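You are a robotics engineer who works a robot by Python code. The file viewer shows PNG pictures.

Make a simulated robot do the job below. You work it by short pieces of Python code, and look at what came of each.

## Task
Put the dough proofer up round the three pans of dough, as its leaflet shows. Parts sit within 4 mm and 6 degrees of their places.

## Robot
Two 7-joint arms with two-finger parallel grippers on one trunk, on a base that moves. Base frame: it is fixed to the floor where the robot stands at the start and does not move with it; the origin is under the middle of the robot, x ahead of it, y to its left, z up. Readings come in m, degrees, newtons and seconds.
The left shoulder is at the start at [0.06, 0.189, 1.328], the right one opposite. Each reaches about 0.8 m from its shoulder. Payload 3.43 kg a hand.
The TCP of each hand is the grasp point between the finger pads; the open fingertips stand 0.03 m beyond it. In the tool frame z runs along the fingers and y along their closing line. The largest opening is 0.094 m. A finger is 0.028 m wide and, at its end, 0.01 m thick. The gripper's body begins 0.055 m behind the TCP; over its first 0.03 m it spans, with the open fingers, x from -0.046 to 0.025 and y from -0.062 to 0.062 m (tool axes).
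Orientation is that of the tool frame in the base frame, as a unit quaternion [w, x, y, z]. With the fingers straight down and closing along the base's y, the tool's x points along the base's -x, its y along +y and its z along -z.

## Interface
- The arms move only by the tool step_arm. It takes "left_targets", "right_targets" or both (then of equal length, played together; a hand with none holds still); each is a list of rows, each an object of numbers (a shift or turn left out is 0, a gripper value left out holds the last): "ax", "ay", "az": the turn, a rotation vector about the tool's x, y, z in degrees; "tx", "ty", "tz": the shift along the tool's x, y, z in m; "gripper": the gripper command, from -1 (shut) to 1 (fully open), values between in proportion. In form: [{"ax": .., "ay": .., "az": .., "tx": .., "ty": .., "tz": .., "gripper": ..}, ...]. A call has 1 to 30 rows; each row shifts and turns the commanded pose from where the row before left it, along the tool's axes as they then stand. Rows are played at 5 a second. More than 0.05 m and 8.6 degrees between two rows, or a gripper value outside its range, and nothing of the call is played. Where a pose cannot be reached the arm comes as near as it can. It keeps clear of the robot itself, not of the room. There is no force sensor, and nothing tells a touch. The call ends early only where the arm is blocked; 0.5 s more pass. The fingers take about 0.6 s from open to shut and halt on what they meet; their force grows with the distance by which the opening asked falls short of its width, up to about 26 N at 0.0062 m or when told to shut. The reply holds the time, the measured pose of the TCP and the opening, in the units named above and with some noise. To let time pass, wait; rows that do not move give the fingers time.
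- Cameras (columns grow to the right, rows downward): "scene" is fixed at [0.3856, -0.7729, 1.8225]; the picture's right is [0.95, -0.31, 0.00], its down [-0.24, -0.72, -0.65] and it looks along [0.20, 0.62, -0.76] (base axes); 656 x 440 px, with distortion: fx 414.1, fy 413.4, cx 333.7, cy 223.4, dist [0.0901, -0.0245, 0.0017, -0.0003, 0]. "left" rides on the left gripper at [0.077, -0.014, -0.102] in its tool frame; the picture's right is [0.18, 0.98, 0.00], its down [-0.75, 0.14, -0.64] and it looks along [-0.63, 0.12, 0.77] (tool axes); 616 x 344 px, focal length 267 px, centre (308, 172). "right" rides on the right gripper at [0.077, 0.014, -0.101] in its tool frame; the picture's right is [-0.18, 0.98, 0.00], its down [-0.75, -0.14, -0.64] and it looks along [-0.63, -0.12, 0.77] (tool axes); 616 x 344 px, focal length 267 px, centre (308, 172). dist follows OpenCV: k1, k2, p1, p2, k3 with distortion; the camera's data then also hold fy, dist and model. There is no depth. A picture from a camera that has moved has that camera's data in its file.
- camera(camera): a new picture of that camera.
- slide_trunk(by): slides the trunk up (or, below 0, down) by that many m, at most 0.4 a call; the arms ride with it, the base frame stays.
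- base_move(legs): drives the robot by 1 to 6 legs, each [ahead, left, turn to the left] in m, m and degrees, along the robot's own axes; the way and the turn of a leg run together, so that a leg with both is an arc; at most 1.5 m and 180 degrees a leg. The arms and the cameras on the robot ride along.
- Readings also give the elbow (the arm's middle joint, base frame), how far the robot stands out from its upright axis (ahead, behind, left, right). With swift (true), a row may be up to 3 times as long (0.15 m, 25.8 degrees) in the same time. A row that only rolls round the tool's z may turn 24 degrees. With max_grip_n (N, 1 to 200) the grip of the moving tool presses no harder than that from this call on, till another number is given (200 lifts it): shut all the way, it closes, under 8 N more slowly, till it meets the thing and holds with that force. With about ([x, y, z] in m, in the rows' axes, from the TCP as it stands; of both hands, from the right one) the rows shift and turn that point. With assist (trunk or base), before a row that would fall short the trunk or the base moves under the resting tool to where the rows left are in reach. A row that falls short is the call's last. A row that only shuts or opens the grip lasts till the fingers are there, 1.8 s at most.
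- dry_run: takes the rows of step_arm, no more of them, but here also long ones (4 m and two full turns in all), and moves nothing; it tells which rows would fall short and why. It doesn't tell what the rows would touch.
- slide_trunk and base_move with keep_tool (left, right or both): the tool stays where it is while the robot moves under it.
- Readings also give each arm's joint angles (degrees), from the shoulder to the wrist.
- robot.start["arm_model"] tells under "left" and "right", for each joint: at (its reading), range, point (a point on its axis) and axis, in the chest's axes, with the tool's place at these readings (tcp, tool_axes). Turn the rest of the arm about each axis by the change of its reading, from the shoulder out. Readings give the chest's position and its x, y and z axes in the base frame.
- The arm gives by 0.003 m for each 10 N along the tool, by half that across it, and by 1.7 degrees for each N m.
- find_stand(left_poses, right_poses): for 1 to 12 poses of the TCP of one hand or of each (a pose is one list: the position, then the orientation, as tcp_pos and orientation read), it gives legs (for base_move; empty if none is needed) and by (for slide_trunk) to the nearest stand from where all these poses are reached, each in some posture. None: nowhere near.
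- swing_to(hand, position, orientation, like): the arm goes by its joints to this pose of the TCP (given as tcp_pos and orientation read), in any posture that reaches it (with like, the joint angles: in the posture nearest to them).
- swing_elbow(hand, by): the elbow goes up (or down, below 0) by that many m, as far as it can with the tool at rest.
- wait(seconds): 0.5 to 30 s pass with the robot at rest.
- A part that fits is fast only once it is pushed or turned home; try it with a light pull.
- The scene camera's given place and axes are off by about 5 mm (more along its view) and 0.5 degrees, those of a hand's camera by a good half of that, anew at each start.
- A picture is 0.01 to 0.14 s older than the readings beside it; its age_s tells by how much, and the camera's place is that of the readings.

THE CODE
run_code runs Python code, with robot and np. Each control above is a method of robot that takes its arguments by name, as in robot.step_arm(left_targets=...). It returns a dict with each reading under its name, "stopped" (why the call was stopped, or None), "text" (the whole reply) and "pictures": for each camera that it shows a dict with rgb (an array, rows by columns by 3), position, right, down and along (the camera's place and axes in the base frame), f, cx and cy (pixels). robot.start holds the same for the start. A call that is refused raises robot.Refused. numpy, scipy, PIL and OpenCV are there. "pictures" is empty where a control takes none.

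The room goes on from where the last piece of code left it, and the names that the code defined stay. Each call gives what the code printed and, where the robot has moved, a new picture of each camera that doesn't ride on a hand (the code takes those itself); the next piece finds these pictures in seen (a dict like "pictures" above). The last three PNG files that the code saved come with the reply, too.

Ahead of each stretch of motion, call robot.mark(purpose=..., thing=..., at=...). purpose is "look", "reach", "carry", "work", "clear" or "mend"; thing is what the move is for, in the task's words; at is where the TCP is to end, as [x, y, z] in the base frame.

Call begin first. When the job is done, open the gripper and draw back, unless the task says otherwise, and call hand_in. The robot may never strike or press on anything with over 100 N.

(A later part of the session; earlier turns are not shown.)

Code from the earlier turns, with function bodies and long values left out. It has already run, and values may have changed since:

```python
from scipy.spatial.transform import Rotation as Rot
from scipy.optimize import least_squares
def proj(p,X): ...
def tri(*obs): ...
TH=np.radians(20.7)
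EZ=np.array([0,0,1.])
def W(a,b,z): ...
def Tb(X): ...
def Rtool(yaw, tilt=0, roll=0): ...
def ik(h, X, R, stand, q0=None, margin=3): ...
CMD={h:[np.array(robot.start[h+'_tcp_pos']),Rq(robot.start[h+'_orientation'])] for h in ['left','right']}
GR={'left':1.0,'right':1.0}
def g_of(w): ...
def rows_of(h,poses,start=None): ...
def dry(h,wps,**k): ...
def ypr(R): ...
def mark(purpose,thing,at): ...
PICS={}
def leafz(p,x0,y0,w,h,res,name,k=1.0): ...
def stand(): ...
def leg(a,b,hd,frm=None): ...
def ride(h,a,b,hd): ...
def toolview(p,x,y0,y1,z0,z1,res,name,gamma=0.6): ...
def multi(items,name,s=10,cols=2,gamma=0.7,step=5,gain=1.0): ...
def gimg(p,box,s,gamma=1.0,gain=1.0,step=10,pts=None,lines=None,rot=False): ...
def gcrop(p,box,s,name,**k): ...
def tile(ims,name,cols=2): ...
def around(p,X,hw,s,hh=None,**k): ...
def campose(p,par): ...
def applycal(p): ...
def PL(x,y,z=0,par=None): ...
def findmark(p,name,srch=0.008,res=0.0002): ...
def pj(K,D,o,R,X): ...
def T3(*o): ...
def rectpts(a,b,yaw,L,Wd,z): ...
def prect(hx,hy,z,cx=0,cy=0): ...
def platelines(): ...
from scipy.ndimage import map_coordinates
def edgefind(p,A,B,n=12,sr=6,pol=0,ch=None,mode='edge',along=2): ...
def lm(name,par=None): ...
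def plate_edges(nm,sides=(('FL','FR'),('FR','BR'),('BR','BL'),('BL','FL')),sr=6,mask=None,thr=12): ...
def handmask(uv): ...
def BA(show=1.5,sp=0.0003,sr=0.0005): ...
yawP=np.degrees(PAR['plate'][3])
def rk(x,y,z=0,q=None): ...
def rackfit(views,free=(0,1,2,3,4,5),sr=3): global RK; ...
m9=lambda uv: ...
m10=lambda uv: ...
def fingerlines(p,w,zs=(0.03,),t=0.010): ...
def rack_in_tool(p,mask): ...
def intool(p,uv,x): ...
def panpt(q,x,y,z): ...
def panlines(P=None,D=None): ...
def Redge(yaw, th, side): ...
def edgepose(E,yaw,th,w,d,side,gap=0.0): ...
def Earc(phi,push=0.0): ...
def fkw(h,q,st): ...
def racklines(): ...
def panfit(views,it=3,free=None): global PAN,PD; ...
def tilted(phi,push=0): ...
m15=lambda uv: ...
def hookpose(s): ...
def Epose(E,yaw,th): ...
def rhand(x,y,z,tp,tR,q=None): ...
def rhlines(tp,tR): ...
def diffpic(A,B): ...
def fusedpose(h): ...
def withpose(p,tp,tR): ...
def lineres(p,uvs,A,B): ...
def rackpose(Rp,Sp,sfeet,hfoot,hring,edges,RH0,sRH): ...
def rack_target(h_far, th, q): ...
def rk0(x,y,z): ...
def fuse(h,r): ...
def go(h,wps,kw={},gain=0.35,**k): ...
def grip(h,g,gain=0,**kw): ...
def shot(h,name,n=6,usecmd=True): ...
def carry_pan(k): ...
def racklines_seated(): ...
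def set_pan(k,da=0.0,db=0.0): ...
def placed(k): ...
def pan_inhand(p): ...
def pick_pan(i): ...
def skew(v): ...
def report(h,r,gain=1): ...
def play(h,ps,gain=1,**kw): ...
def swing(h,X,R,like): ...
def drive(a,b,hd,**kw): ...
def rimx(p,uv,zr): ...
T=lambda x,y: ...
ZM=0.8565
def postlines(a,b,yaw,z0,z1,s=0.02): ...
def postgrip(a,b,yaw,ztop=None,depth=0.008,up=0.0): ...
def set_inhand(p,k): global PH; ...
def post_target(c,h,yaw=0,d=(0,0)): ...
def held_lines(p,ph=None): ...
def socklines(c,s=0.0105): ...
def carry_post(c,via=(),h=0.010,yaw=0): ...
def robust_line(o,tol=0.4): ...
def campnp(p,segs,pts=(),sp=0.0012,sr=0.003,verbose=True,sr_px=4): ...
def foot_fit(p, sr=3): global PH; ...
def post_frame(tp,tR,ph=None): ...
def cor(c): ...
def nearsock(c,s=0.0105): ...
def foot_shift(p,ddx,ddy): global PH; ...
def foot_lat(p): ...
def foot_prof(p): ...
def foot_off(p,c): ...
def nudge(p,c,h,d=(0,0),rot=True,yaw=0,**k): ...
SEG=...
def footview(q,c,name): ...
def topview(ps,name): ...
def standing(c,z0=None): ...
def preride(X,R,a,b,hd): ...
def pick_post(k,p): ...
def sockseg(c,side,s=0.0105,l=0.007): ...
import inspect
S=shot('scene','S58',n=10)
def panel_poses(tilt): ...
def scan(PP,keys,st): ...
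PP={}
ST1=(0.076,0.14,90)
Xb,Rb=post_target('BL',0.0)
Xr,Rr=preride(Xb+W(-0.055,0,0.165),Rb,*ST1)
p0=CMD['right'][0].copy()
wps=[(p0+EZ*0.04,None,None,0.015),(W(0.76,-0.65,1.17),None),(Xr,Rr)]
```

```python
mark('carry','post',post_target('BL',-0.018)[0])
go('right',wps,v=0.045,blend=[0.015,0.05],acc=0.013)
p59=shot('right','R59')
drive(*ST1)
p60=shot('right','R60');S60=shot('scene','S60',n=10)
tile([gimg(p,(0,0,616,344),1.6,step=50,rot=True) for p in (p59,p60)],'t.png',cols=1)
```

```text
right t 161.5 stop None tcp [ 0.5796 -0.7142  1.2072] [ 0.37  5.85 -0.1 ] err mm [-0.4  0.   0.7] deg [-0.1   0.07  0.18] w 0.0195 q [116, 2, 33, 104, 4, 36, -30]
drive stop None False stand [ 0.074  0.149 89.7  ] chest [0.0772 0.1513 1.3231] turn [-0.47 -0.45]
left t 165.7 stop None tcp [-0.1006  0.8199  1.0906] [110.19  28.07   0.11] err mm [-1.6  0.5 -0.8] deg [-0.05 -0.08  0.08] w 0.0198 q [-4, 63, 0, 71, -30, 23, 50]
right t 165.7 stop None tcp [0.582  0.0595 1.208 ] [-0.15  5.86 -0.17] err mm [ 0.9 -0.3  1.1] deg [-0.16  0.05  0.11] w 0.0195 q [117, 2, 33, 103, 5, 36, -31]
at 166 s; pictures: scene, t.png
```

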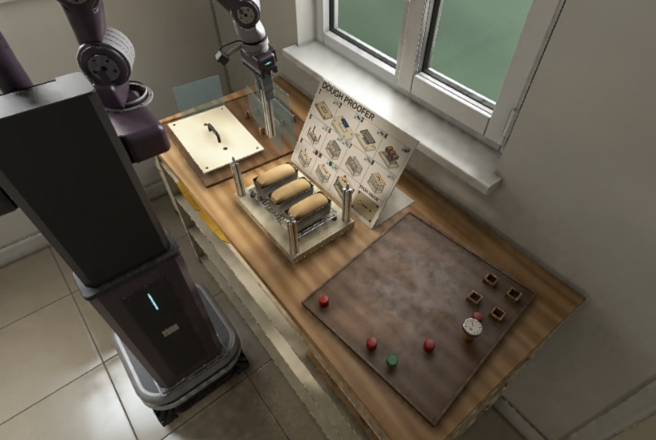

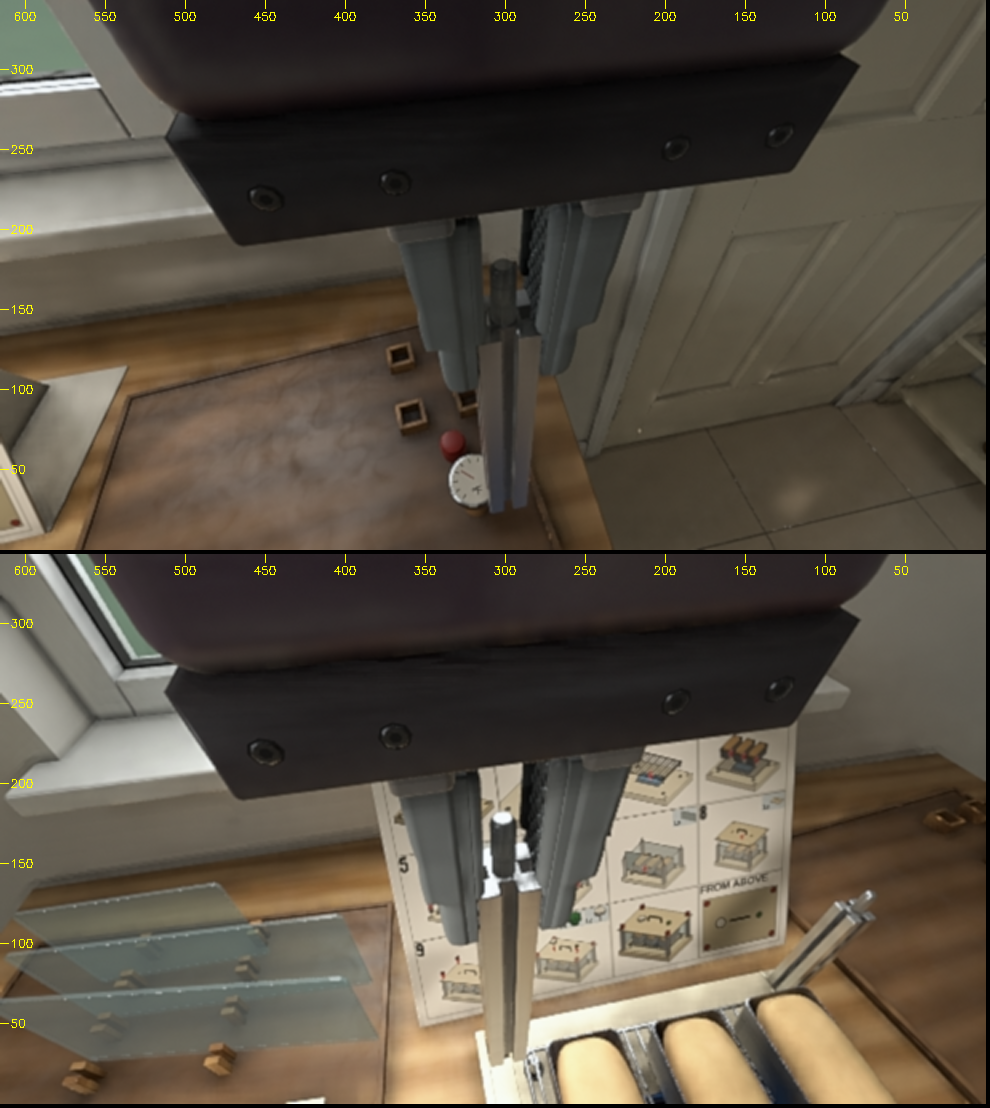

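```python
for A,B,_,_ in SEG['BR']: print(Tb(A)-Tb(PL(0,0,0)),Tb(B)-Tb(PL(0,0,0)))
SEG['BL']=[(PL(0.1134,0.118),PL(0.1134,0.015),None,0),(PL(0.1134,0.005),PL(0.1134,-0.075),None,0),(PL(0.07,0.1632),PL(0.104,0.1632),None,0)]
X,Rt=post_target('BL',0.008)
wps=[(X+EZ*0.08,Rt),(X,Rt,None,0.025)]
go('right',wps,v=0.04,blend=0.04,acc=0.013)
p=shot('right','R61')
q61=campnp(withpose(p,*post_target('BL',0.008)),SEG['BL'])
foot_off(q61,'BL');footview(q61,'BL','fv.png');print(foot_lat(q61));foot_prof(q61)
gcrop(q61,(100,0,516,130),3,'r.png',step=50,lines=[[A,B] for A,B,_,_ in SEG['BL']])
```

```text
[ 0.1138 -0.1247  0.    ] [ 0.1135 -0.0197  0.    ]
[ 0.1134 -0.0097  0.    ] [0.1132 0.0703 0.    ]
[ 0.0705 -0.163   0.    ] [ 0.1045 -0.1629  0.    ]
right t 167.7 stop None tcp [0.6361 0.0548 1.0507] [0.37 6.13 0.08] err mm [ 1.2 -0.3  1.2] deg [ 0.08 -0.21  0.21] w 0.0195 q [113, 28, 40, 87, 8, 19, -32]
pnp dev [1.1 0.9 0.4] [-0.   -0.06  0.12] res [(16, np.float64(-0.01)), (16, np.float64(0.03)), (14, np.float64(0.01))] []
foot - socket mm [1.29 0.92 8.37] post turn [-0.   -0.06  0.12]
{'R': -0.17, 'gR': -0.08, 'gL': 0.08, 'L': 0.54}
t    [-4.0, -3.5, -3.0, -2.5, -2.0, -1.5, -1.0, -0.5, 0.0, 0.5, 1.0, 1.5, 2.0, 2.5, 3.0, 3.5, 4.0, 4.5, 5.0, 5.5, 6.0, 6.5, 7.0]
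-0.006 [164, 136, 108, 97, 104, 125, 149, 166, 171, 174, 177, 181, 185, 188, 191, 194, 196, 198, 200, 201, 201, 202, 203]
0 [146, 121, 110, 109, 111, 112, 111, 111, 110, 109, 109, 108, 107, 107, 108, 111, 114, 116, 117, 118, 121, 124, 129]
0.006 [146, 123, 105, 99, 109, 132, 157, 173, 178, 180, 182, 185, 188, 191, 193, 196, 198, 200, 200, 201, 201, 201, 201]
at 168 s; pictures: scene, fv.png, r.png
```

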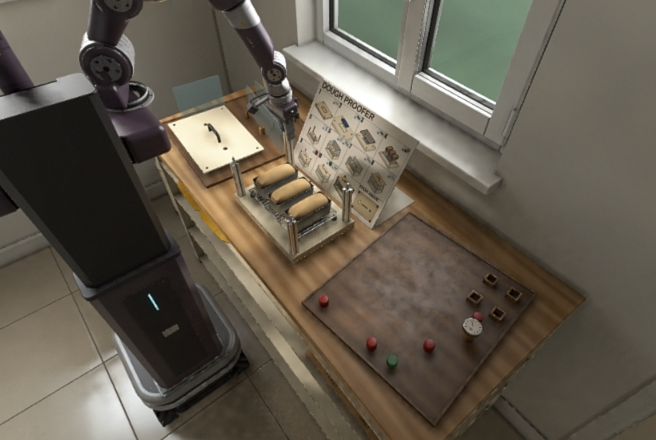

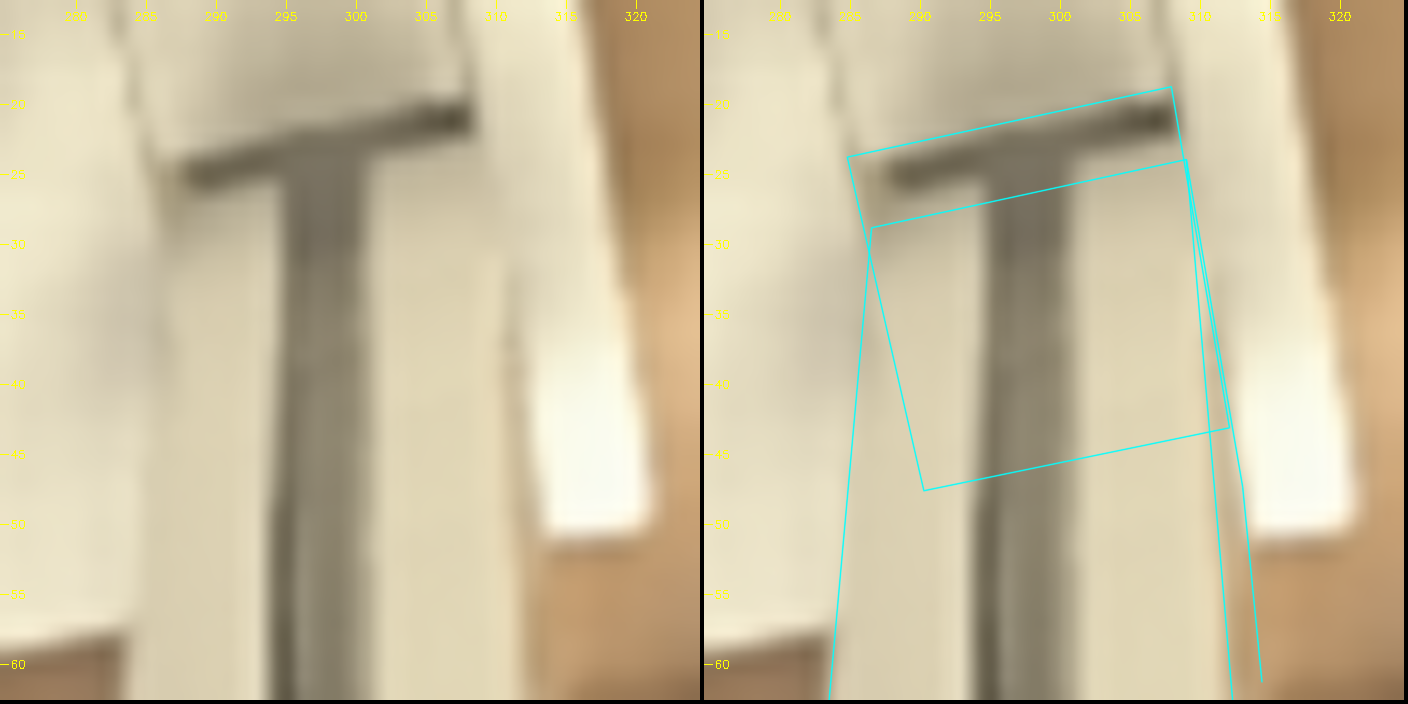

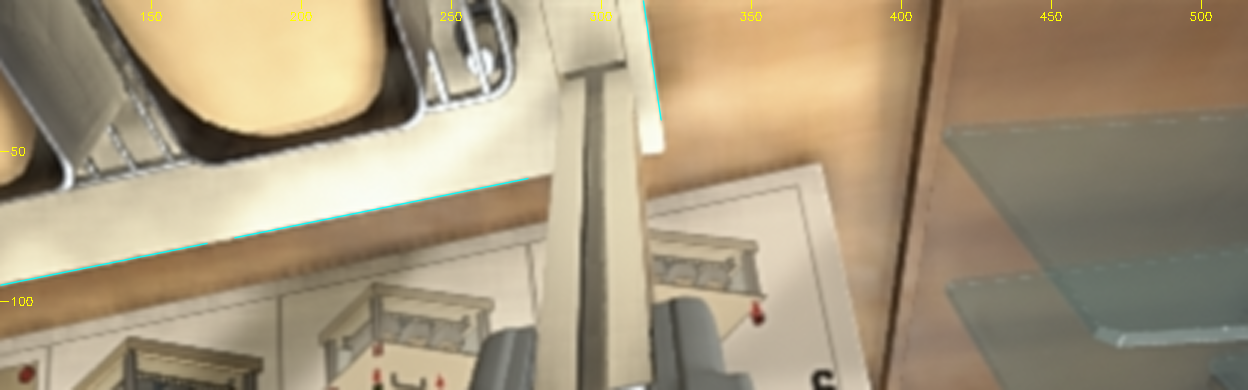

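```python
foot_shift(q61,-0.0014,0.0)
foot_off(q61,'BL')
X,Rt=nudge(q61,'BL',0.0016,d=(0.0003,0))
print(Tb(X-CMD['right'][0])*1000, np.degrees(Rot.from_matrix(Rt@CMD['right'][1].T).as_rotvec()))
go('right',[(X,Rt)],v=0.004,acc=0.004,gain=0)
p=shot('right','R62')
q62=campnp(withpose(p,*post_target('BL',0.002)),SEG['BL'])
foot_off(q62,'BL');footview(q62,'BL','fv.png');print(foot_lat(q62));foot_prof(q62)
```

```text
foot - socket mm [-0.11  0.91  8.38] post turn [-0.    0.48  0.12]
[-0.9158 -0.9245 -6.7757] [ 0.1726 -0.444  -0.1185]
right t 168.4 stop None tcp [0.6341 0.0541 1.0436] [0.49 6.14 0.23] err mm [-0.4  0.1  0.4] deg [0.22 0.27 0.43] w 0.0195 q [114, 30, 41, 86, 9, 18, -33]
pnp dev [-0.4 -0.5 -0.2] [-0.08  0.02  0.15] res [(16, np.float64(-0.05)), (16, np.float64(0.04)), (15, np.float64(-0.01))] []
foot - socket mm [-0.44 -0.72  1.85] post turn [-0.08  0.02  0.15]
{'R': 0.24, 'gR': 0.33, 'gL': 0.25, 'L': 0.7}
t    [-4.0, -3.5, -3.0, -2.5, -2.0, -1.5, -1.0, -0.5, 0.0, 0.5, 1.0, 1.5, 2.0, 2.5, 3.0, 3.5, 4.0, 4.5, 5.0, 5.5, 6.0, 6.5, 7.0]
-0.006 [167, 164, 160, 157, 155, 154, 147, 127, 113, 123, 136, 142, 146, 149, 153, 158, 164, 169, 176, 181, 185, 187, 188]
0 [154, 151, 148, 146, 146, 145, 143, 131, 105, 84, 76, 77, 79, 79, 78, 77, 77, 83, 96, 105, 109, 109, 108]
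0.006 [161, 158, 157, 157, 154, 151, 145, 128, 120, 131, 145, 155, 162, 166, 169, 172, 176, 179, 182, 186, 188, 190, 191]
at 168 s; pictures: scene, fv.png
```

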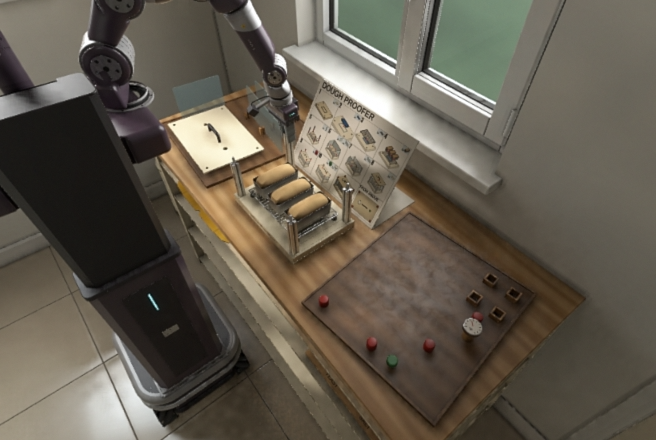

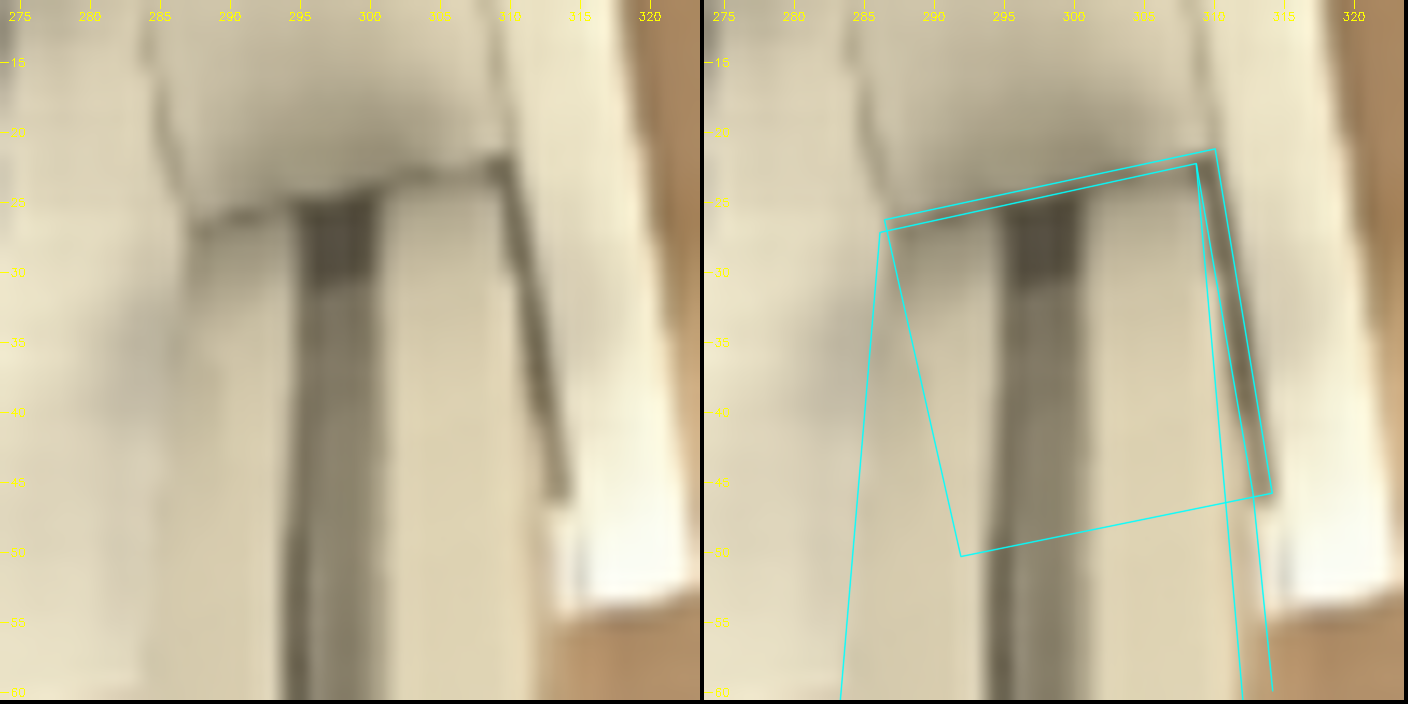

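```python
foot_shift(q62,0,0.0003)
d=(0.0003,0.0)
X1,Rt=nudge(q62,'BL',0.0010,d=d,rot=False);X2,_=nudge(q62,'BL',-0.004,d=d,rot=False)
go('right',[(X1,Rt),(X2,Rt)],v=0.002,acc=0.002,blend=0.0003,gain=0)
p=shot('right','R63')
q63=campnp(withpose(p,*post_target('BL',-0.004)),SEG['BL'])
foot_off(q63,'BL');footview(q63,'BL','fv.png');print(foot_lat(q63));print(Tb(p['tp']-PICS['R62']['tp'])*1000)
```

```text
right t 169.4 stop None tcp [0.6353 0.0534 1.0368] [ 0.54  6.34 -0.06] err mm [ 0.  -1.  -0.6] deg [-0.07  0.06  0.45] w 0.0195 q [114, 30, 41, 86, 9, 17, -33]
pnp dev [-0.1 -0.2 -0. ] [-0.05  0.    0.13] res [(16, np.float64(-0.04)), (16, np.float64(0.04)), (16, np.float64(-0.0))] []
foot - socket mm [-0.07 -0.33 -4.03] post turn [-0.05  0.    0.13]
{'R': -0.09, 'gR': 0.17, 'gL': 0.0, 'L': 0.69}
[ 0.9408 -0.1335 -6.3393]
at 169 s; pictures: scene, fv.png
```

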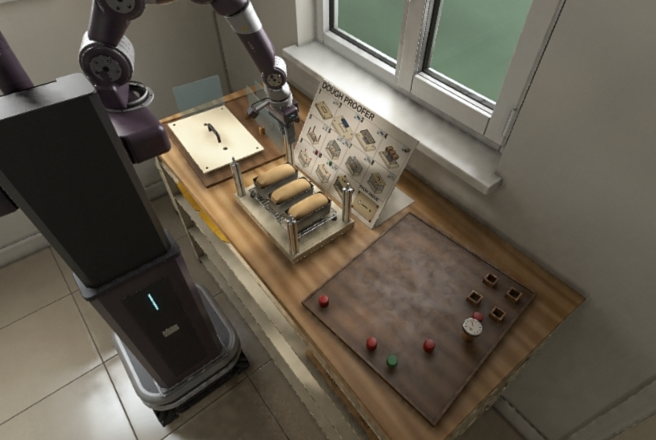

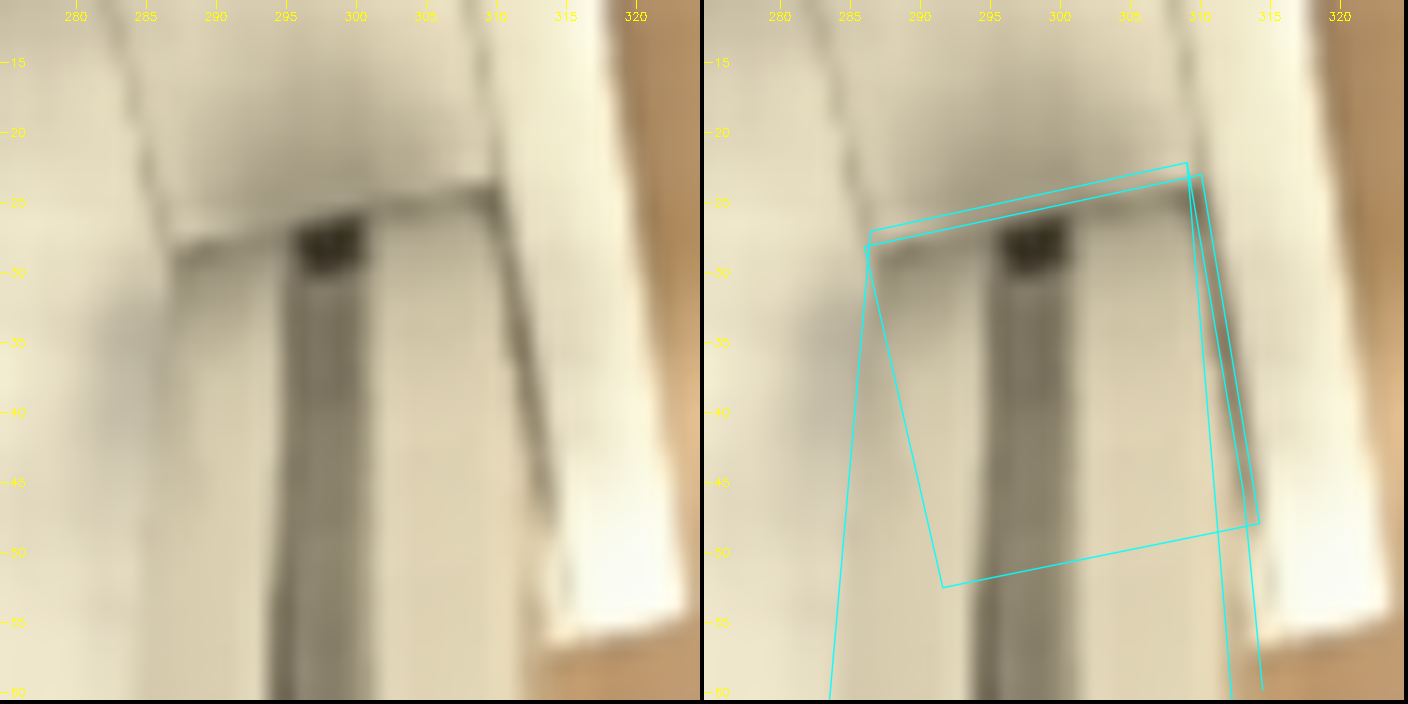

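```python
X,Rt=nudge(q63,'BL',-0.0222,d=(0.0002,0.0),rot=False)
go('right',[(X,Rt)],v=0.008,acc=0.005,gain=0)
p=shot('right','R64')
q64=campnp(withpose(p,*post_target('BL',-0.020)),SEG['BL'])
foot_off(q64,'BL');print(Tb(p['tp']-PICS['R63']['tp'])*1000)
gcrop(p60,(370,0,616,150),6,'a.png',step=20)
gcrop(q64,(370,0,616,230),5,'b.png',step=20)
```

```text
right t 170.6 stop None tcp [0.6346 0.0524 1.0221] [0.45 6.45 0.16] err mm [-1.  -2.4  2.9] deg [ 0.15 -0.04  0.38] w 0.0195 q [114, 33, 42, 84, 11, 16, -35]
pnp dev [ 0.6 -0.4  0.2] [-0.04 -0.03  0.08] res [(16, np.float64(-0.03)), (16, np.float64(0.04)), (16, np.float64(-0.0))] []
foot - socket mm [  0.68  -0.54 -19.77] post turn [-0.04 -0.03  0.08]
[ -0.692   -1.5491 -14.942 ]
at 171 s; pictures: scene, a.png, b.png
```

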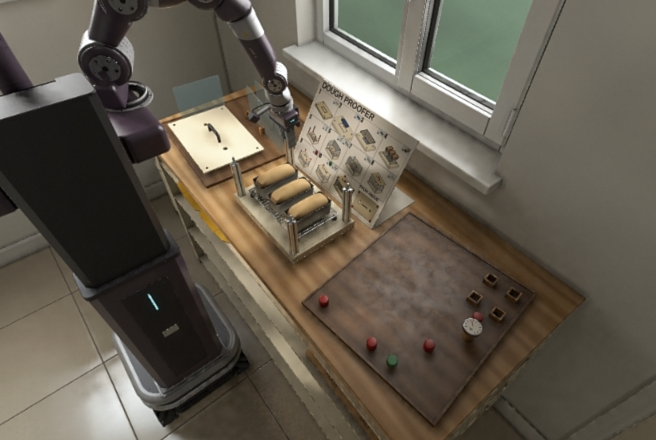

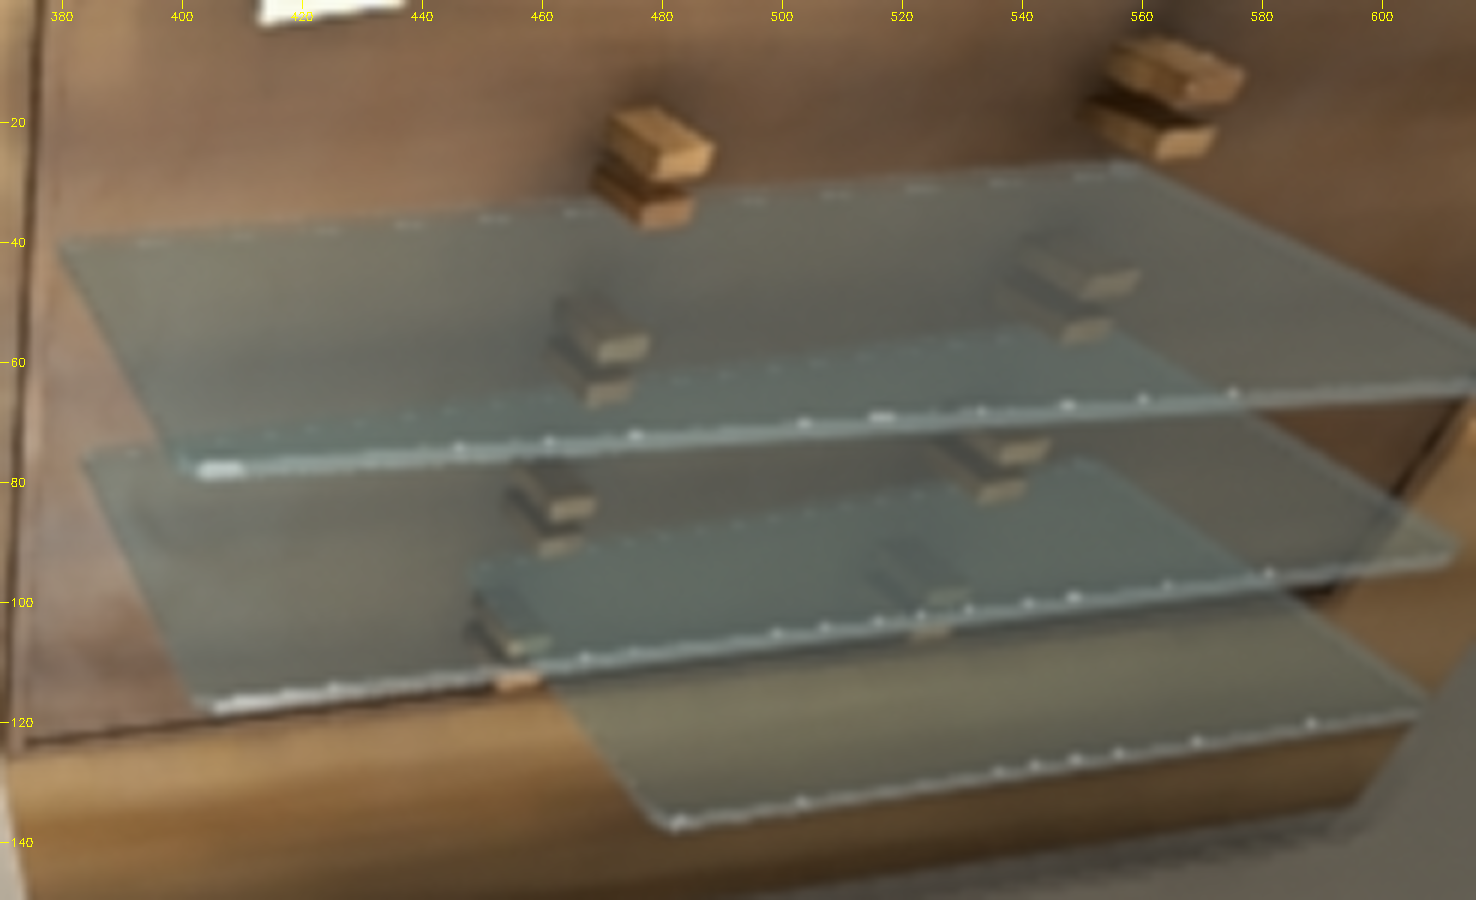

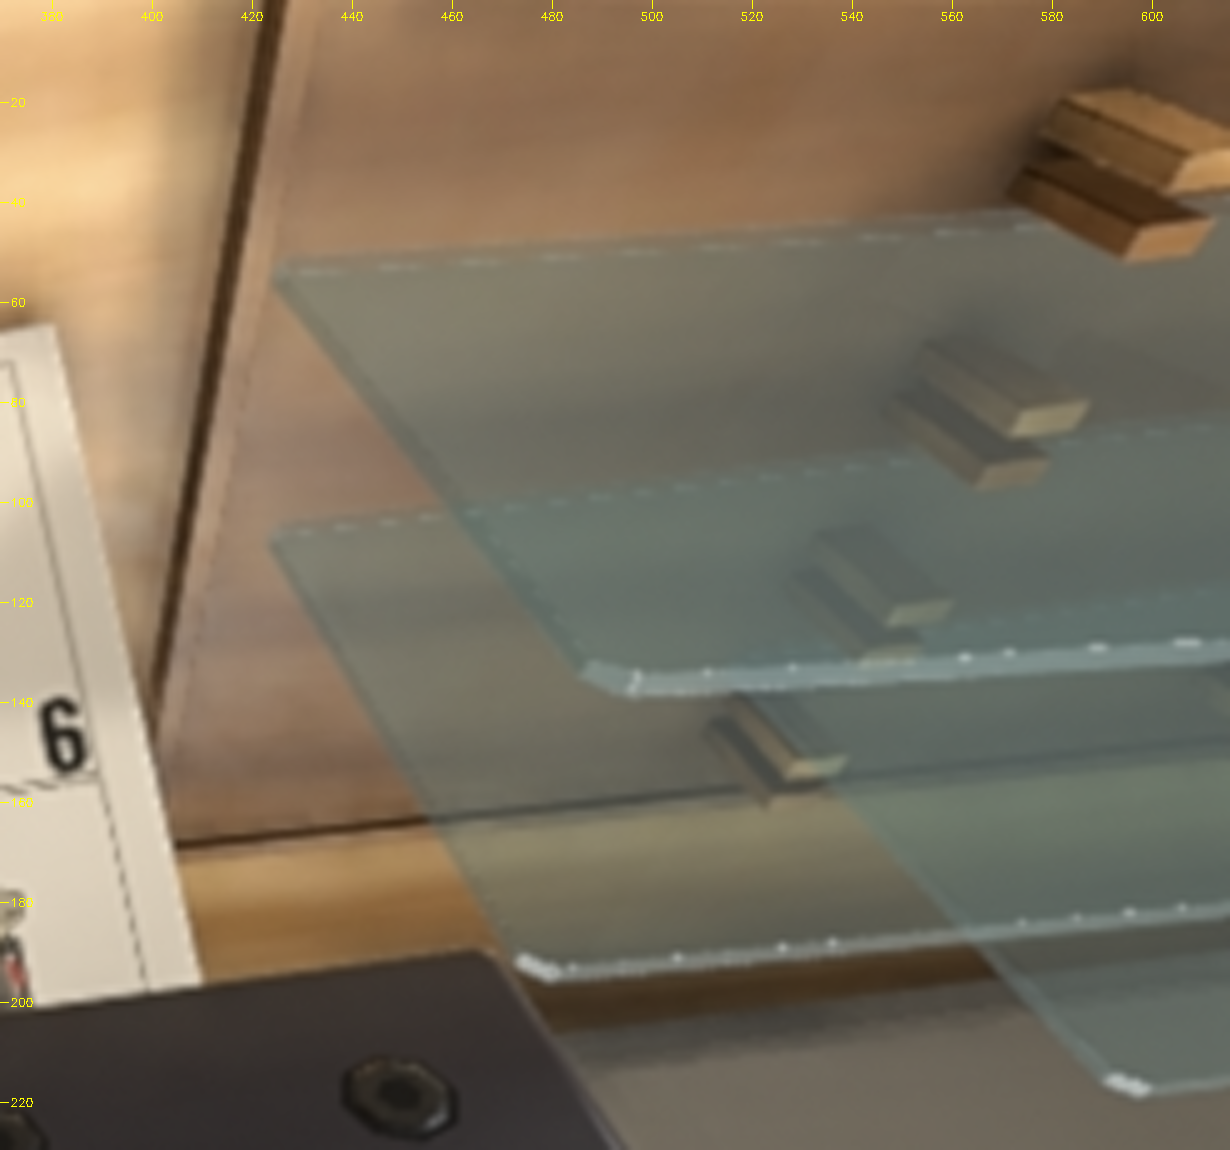

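```python
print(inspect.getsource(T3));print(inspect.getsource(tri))
q60=campnp(p60,[(PL(0.1134,0.13),PL(0.1134,-0.12),None,0),(PL(0.07,0.1632),PL(0.104,0.1632),None,0)])
for nm,obs in dict(P1top=[(q60,(401.5,78.5)),(q64,(491,138)),(S,(280,125))],P1bot=[(q60,(379,40)),(q64,(424,53)),(S,(282.5,153))],P2top=[(q60,(403,118)),(q64,(476,195))],P2bot=[(q60,(383,75)),(q64,(423,106)),(S,(295,145))],P3top=[(q60,(480,138)),(q64,(594,218)),(S,(288,95.5))],P3top2=[(q60,(608,119.5)),(S,(262,74.5))],P2top2=[(q60,(613,93)),(S,(255,80))],
   c1a=[(q60,(483.5,26.5)),(q64,(613,33))],c1b=[(q60,(480,35.5)),(q64,(603,47))],c2a=[(q60,(473,57.5)),(q64,(579.5,83))],c2b=[(q60,(470.5,65)),(q64,(571,94))],c3a=[(q60,(465,84)),(q64,(553,121.5))],c4a=[(q60,(457.5,107.5)),(q64,(532.5,153))]).items():
    r=tri(obs);X=r[0] if isinstance(r,tuple) else r
    print(nm,Tb(X).round(4),[np.round(proj(p,X)[0]-uv,1).tolist() for p,uv in obs])
```

```text
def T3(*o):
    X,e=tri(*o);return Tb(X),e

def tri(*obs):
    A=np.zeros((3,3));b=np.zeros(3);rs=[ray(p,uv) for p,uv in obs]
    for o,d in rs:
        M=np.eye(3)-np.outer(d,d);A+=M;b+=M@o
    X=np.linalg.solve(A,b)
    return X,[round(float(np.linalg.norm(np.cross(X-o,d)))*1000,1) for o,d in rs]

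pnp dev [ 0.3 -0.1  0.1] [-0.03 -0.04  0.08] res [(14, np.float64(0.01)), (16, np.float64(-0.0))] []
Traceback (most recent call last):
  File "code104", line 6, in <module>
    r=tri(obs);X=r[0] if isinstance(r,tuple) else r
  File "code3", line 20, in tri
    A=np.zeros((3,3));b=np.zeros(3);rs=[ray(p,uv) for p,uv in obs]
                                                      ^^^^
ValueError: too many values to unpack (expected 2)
at 171 s; pictures: none, as the robot has not moved
```

```python
for nm,obs in dict(P1top=[(q60,(401.5,78.5)),(q64,(491,138)),(S,(280,125))],P1bot=[(q60,(379,40)),(q64,(424,53)),(S,(282.5,153))],P2top=[(q60,(403,118)),(q64,(476,195))],P2bot=[(q60,(383,75)),(q64,(423,106)),(S,(295,145))],P3top=[(q60,(480,138)),(q64,(594,218)),(S,(288,95.5))],P3top2=[(q60,(608,119.5)),(S,(262,74.5))],P2top2=[(q60,(613,93)),(S,(255,80))],
   c1a=[(q60,(483.5,26.5)),(q64,(613,33))],c1b=[(q60,(480,35.5)),(q64,(603,47))],c2a=[(q60,(473,57.5)),(q64,(579.5,83))],c2b=[(q60,(470.5,65)),(q64,(571,94))],c3a=[(q60,(465,84)),(q64,(553,121.5))],c4a=[(q60,(457.5,107.5)),(q64,(532.5,153))]).items():
    print(nm,T3(*obs))
```

```text
P1top (array([0.6814, 0.1726, 0.9768]), [0.3, 2.7, 2.4])
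P1bot (array([0.6746, 0.1676, 0.8593]), [0.4, 0.4, 0.7])
P2top (array([0.7386, 0.1761, 0.9838]), [0.4, 0.4])
P2bot (array([0.7335, 0.1734, 0.8624]), [0.7, 1.0, 1.1])
P3top (array([0.7994, 0.2944, 0.9826]), [2.2, 0.3, 2.4])
P3top2 (array([0.7993, 0.4682, 0.9853]), [2.3, 2.3])
P2top2 (array([0.7625, 0.4624, 0.9759]), [0.2, 0.2])
c1a (array([0.6767, 0.3143, 0.8817]), [0.2, 0.2])
c1b (array([0.6881, 0.3122, 0.8825]), [0.3, 0.3])
c2a (array([0.721 , 0.3095, 0.8833]), [0.0, 0.0])
c2b (array([0.7342, 0.3096, 0.8812]), [0.1, 0.1])
c3a (array([0.7687, 0.309 , 0.8799]), [0.1, 0.1])
c4a (array([0.8145, 0.3054, 0.8807]), [0.0, 0.0])
at 171 s; pictures: none, as the robot has not moved
```

```python
def pframe(a,b,yaw,z=ZM): return W(a,b,z),Rot.from_euler('z',np.degrees(TH)+yaw,degrees=True).as_matrix()
def box_sil(p,o,R,L,H,t,trim=0.008):
    """box: x along length (centred), y thickness, z from 0 to H. Silhouette edges as (name,A,B)"""
    c=R.T@(p['position']-o);lo=np.array([-L/2,-t/2,0]);hi=np.array([L/2,t/2,H]);out=[]
    fr=lambda ax,s:(c[ax]>hi[ax]) if s else (c[ax]<lo[ax])
    for ax in (0,2):
        i,j=[k for k in range(3) if k!=ax]
        for si in(0,1):
            for sj in(0,1):
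                if fr(i,si)!=fr(j,sj):
                    A=np.zeros(3);B=np.zeros(3);A[ax]=lo[ax]+trim;B[ax]=hi[ax]-trim
                    A[i]=B[i]=(lo,hi)[si][i];A[j]=B[j]=(lo,hi)[sj][j];out.append(((ax,si,sj),o+R@A,o+R@B))
    return out
def box_edge(key,o,R,L,H,t):
    ax,si,sj=key;lo=np.array([-L/2,-t/2,0]);hi=np.array([L/2,t/2,H]);i,j=[k for k in range(3) if k!=ax]
    A=np.zeros(3);B=np.zeros(3);A[ax]=lo[ax];B[ax]=hi[ax];A[i]=B[i]=(lo,hi)[si][i];A[j]=B[j]=(lo,hi)[sj][j];return o+R@A,o+R@B
def hidden(p,uv):
    if p['cam']=='scene': return False
    u,v=uv
    if p['cam']=='left': u=616-u
    return (v>185+(460-u)*0.13 and 70<u<525) or (v>90 and 215<u<385)
def edge_auto(p,A,B,n=20,sr=3):
    a,b=proj(p,[A,B]);d=(b-a)/np.linalg.norm(b-a);nr=np.array([d[1],-d[0]]);pts=proj(p,[A+(B-A)*t for t in np.linspace(0,1,n)])
    out=[];H_,W_=p['rgb'].shape[:2]
    for t,q in zip(np.linspace(0,1,n),pts):
        if not(sr+3<q[0]<W_-sr-4 and sr+3<q[1]<H_-sr-4) or hidden(p,q): continue
        s=np.arange(-sr,sr+.01,0.1);pp=q+np.outer(s,nr)
        v=np.array([np.mean([map_coordinates(p['rgb'][...,c].astype(np.float32),[(pp+k*d)[:,1],(pp+k*d)[:,0]],order=1) for k in(-1.5,-.5,.5,1.5)],0) for c in range(3)])
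        from scipy.ndimage import gaussian_filter1d as gf
        g=np.linalg.norm(gf(v,6,axis=1,order=1,mode='nearest')*10,axis=0);k=g.argmax()
        if 3<k<len(s)-4 and g[k]>2.5: out.append((q+s[k]*nr,float(g[k]),float(s[k]),t))
    return robust_line(out)
PAN={'P1':[0.694,0.306,82.5],'P2':[0.749,0.314,85],'P3':[0.7993,0.381,90],'P4':[0.577,0.577,-3.2]}
DIM=dict(Ll=0.278,Ls=0.178,H=0.126,t=0.004)
Lof=lambda k,D=None:(D or DIM)['Ll' if k in('P1','P2') else 'Ls']
def panlines(k):
    o,R=pframe(*PAN[k]);L=Lof(k);H=DIM['H'];return [[o+R@np.array(x) for x in[(-L/2,0,0),(L/2,0,0),(L/2,0,H),(-L/2,0,H),(-L/2,0,0)]]]
views={'P1':[q60,q61,q64,S60,PICS['R37']],'P2':[q60,q61,q64,S60],'P3':[q60,q61,q64,S60,S],'P4':[S60,S,PICS['L2']]}
views['P1'].append(S);views['P2'].append(S)
for it,sr in enumerate((4,2.5,2)):
    OB=[]
    for k in PAN:
        for p in views[k]:
            if p is S60 and k!='P4': continue
            for key,A,B in box_sil(p,*pframe(*PAN[k]),Lof(k),DIM['H'],DIM['t']):
                o=edge_auto(p,A,B,sr=sr)
                if o and len(o)>=5: OB.append((k,p,key,[x[0] for x in o]))
    ks=list(PAN)
    def unpack(x): return {k:[x[3*i],x[3*i+1],x[3*i+2]*100] for i,k in enumerate(ks)},dict(Ll=x[12],Ls=x[13],H=x[14],t=0.004)
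    def f(x):
        P_,D=unpack(x);return np.concatenate([lineres(p,uv,*box_edge(key,*pframe(*P_[k]),Lof(k,D),D['H'],D['t']))/np.sqrt(len(uv)/4) for k,p,key,uv in OB])
    s=least_squares(f,np.r_[np.concatenate([[PAN[k][0],PAN[k][1],PAN[k][2]/100] for k in ks]),DIM['Ll'],DIM['Ls'],DIM['H']],x_scale=0.001,loss='soft_l1',f_scale=0.3)
    PAN,DIM=unpack(s.x)
print({k:np.round(v,4).tolist() for k,v in PAN.items()},DIM)
for k,p,key,uv in OB: print(k,p['cam'],key,len(uv),lineres(p,uv,*box_edge(key,*pframe(*PAN[k]),Lof(k),DIM['H'],DIM['t'])).mean().round(2),end=' | ')
LL=sum([panlines(k) for k in PAN],[])
tile([gimg(q60,(370,0,616,150),4,step=20,lines=LL[:3]),gimg(S,(160,60,310,160),6,step=20,lines=LL)],'t.png',cols=1)
```

```text
{'P1': [0.6939, 0.306, 82.4741], 'P2': [0.7453, 0.3135, 86.5175], 'P3': [0.799, 0.3821, 89.8159], 'P4': [0.5767, 0.5731, -4.5647]} {'Ll': np.float64(0.27787869567708434), 'Ls': np.float64(0.17769703589459634), 'H': np.float64(0.12907028508151488), 't': 0.004}
P1 right (0, 0, 1) 19 -0.18 | P1 right (0, 1, 0) 16 -0.16 | P1 right (2, 0, 0) 19 0.04 | P1 right (2, 1, 1) 16 -0.23 | P1 right (0, 0, 1) 7 -0.04 | P1 right (0, 1, 0) 10 0.48 | P1 right (2, 0, 0) 20 -0.13 | P1 right (0, 0, 1) 5 -0.99 | P1 right (0, 1, 0) 9 0.49 | P1 right (2, 0, 0) 20 -0.12 | P1 right (0, 0, 1) 8 0.29 | P1 right (0, 1, 0) 16 0.63 | P1 right (2, 0, 0) 7 1.29 | P1 right (2, 1, 1) 6 0.42 | P1 scene (0, 0, 1) 20 0.1 | P1 scene (0, 1, 0) 17 -0.06 | P1 scene (2, 0, 0) 15 -0.51 | P1 scene (2, 1, 1) 20 -0.13 | P2 right (0, 0, 1) 19 0.19 | P2 right (0, 1, 0) 13 0.34 | P2 right (2, 0, 0) 20 0.05 | P2 right (2, 1, 1) 15 0.0 | P2 right (0, 0, 1) 9 -0.03 | P2 right (0, 1, 0) 8 -0.14 | P2 right (2, 0, 0) 18 -0.08 | P2 right (0, 1, 0) 7 -0.27 | P2 right (2, 0, 0) 17 0.09 | P2 scene (0, 0, 1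) 20 0.25 | P2 scene (0, 1, 0) 18 -0.09 | P2 scene (2, 0, 0) 15 -0.1 | P2 scene (2, 1, 1) 14 -0.06 | P3 right (0, 0, 1) 20 -0.09 | P3 right (0, 1, 0) 15 0.31 | P3 right (2, 0, 0) 15 -0.08 | P3 right (2, 1, 1) 19 0.07 | P3 right (0, 1, 0) 7 -0.4 | P3 right (2, 0, 0) 16 -0.23 | P3 right (0, 1, 0) 7 0.07 | P3 right (2, 0, 0) 16 0.24 | P3 scene (0, 0, 1) 20 0.17 | P3 scene (0, 1, 0) 15 -0.23 | P3 scene (2, 0, 0) 10 0.04 | P3 scene (2, 1, 1) 17 -0.19 | P4 scene (0, 0, 0) 20 -0.01 | P4 scene (0, 1, 1) 20 0.17 | P4 scene (2, 0, 1) 19 -0.25 | P4 scene (2, 1, 0) 20 -0.24 | P4 scene (0, 0, 0) 20 -0.01 | P4 scene (0, 1, 1) 20 0.17 | P4 scene (2, 0, 1) 19 -0.24 | P4 scene (2, 1, 0) 20 -0.25 | P4 left (0, 0, 0) 20 -0.3 | P4 left (0, 1, 1) 20 -0.51 | P4 left (2, 0, 1) 20 0.19 | P4 left (2, 1, 0) 20 0.21 |
at 171 s; pictures: t.png
```

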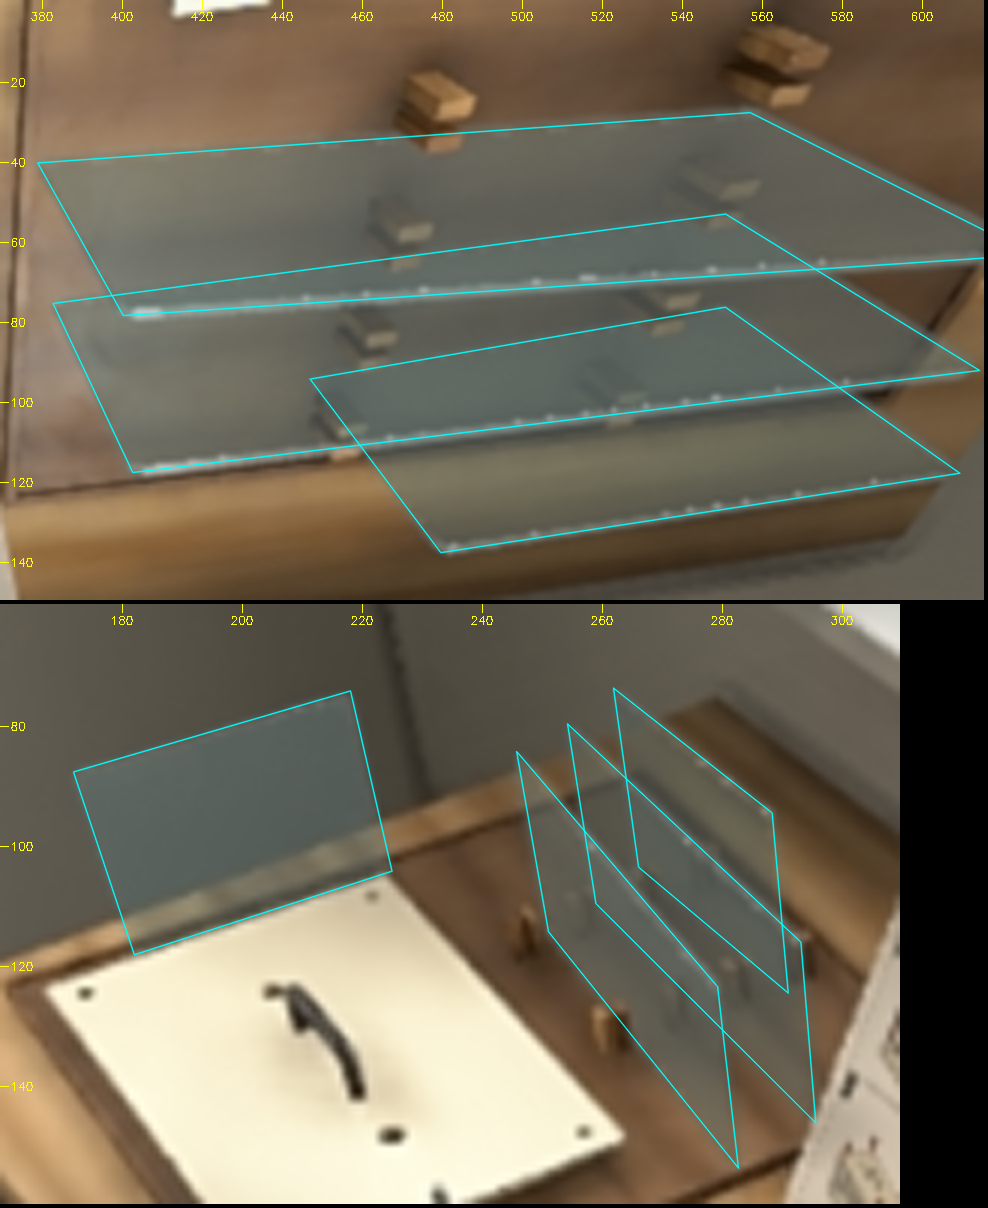

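```python
DIM.update(Ll=0.278,Ls=0.178,H=0.129)
def pangrip(k,s,tilt,up=0.0,d=None):
    o,R=pframe(*PAN[k]);Rt=Rtool(PAN[k][2],tilt);d=d or 0.0065+0.014*np.tan(np.radians(tilt))
    return o+R@np.array([s,0,DIM['H']+up])-Rt[:,2]*d,Rt
SLOT=dict(left=(0,0.145,0),right=(0,-0.145,0),back=(0.0951,0,90),front=(-0.0951,0,90))
def slotframe(nm,h=0.0):
    x,y,yw=SLOT[nm];return PL(x,y,h),Rot.from_euler('z',np.degrees(TH)+yawP+yw,degrees=True).as_matrix()
def inhand(k,tp,tR):
    o,R=pframe(*PAN[k]);return tR.T@(o-tp),tR.T@R
def tool_for(o,R,IH): tR=R@IH[1].T;return o-tR@IH[0],tR
def dry_long(h,ps):
    r=robot.dry_run(**{h+'_targets':rows_of(h,[(p,R,GR[h]) for p,R in ps])});print(r['text'])
for s,tl in((0.035,15),(0.03,18)):
    Xg,Rg=pangrip('P3',s,tl);IH=inhand('P3',Xg,Rg)
    p0,R0=CMD['right']
    seq=[(p0+EZ*0.08,R0),(W(0.72,0.25,1.11),Rtool(50,10)),(Xg+EZ*0.055,Rg),(Xg,Rg),(Xg+EZ*0.05,Rg),(W(0.77,0.41,1.15),Rg),(W(0.62,0.3,1.19),Rtool(45,tl)),tool_for(*slotframe('left',0.165),IH),tool_for(*slotframe('left',0.13),IH),tool_for(*slotframe('left',0.06),IH),tool_for(*slotframe('left',0.0),IH)]
    dry_long('right',seq)
```

```text
every row is in reach
every row is in reach
at 171 s; pictures: scene
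```

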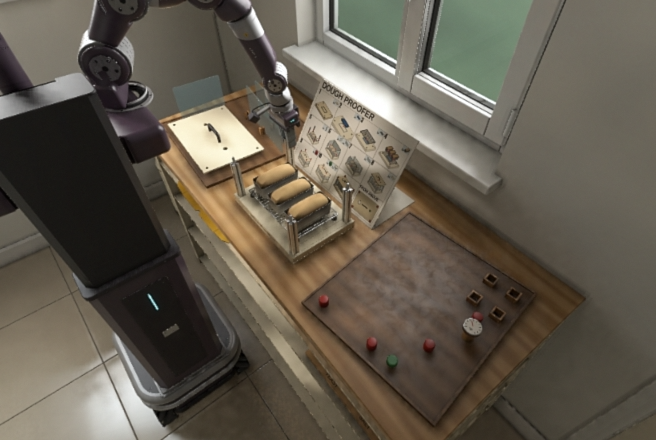

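```python
p0=CMD['right'][0].copy()
mark('clear','post',p0+EZ*0.075)
grip('right',g_of(0.04))
go('right',[(p0+EZ*0.075,None,None)],v=0.03,acc=0.012)
p65=shot('right','R65',n=10)
gcrop(p65,(0,0,616,200),3,'r.png',step=50,lines=standing('BL')+standing('BR'))
print([ (k,Tb(p['tp']).round(3).tolist(),ypr(p['tR']).round(0).tolist()) for k,p in PICS.items() if k[0]=='R' and k[1:].isdigit() and 30<=int(k[1:])<=48])
```

```text
right t 171.9 stop None tcp [0.6347 0.0534 1.0179] [0.44 6.45 0.18] err mm [-0.8 -1.4 -1.3] deg [ 0.17 -0.04  0.37] w 0.0405 q [114, 33, 42, 84, 11, 16, -35]
right t 173.3 stop None tcp [0.6346 0.0529 1.0935] [0.42 6.43 0.09] err mm [-0.9 -1.9 -0.7] deg [ 0.09 -0.02  0.35] w 0.0405 q [114, 22, 38, 90, 7, 24, -31]
[('R30', [0.54, -0.091, 0.96], [-0.0, -0.0, -0.0]), ('R31', [0.558, -0.603, 0.913], [6.0, -0.0, -0.0]), ('R32', [0.541, -0.174, 0.975], [0.0, 0.0, -0.0]), ('R33', [0.537, -0.174, 0.963], [0.0, -0.0, -0.0]), ('R34', [0.736, -0.641, 1.078], [7.0, 6.0, 0.0]), ('R35', [0.732, -0.641, 1.017], [7.0, 6.0, 0.0]), ('R36', [0.732, -0.641, 1.017], [7.0, 6.0, 0.0]), ('R37', [0.442, 0.054, 1.054], [0.0, 6.0, 0.0]), ('R38', [0.444, 0.054, 1.044], [0.0, 6.0, 0.0]), ('R39', [0.444, 0.054, 1.038], [0.0, 6.0, 0.0]), ('R40', [0.445, 0.054, 1.022], [0.0, 6.0, 0.0]), ('R41', [0.445, 0.055, 1.022], [0.0, 6.0, 0.0]), ('R42', [0.444, 0.053, 1.025], [0.0, 6.0, 0.0]), ('R43', [0.445, 0.055, 1.02], [0.0, 7.0, 0.0]), ('R44', [0.445, 0.054, 1.022], [0.0, 6.0, 0.0]), ('R45', [0.444, 0.054, 1.024], [0.0, 6.0, 0.0]), ('R46', [0.445, 0.053, 1.019], [0.0, 6.0, 0.0]), ('R47', [0.748, -0.699, 1.085], [7.0, 6.0, 0.0])]
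at 173 s; pictures: scene, r.png
```

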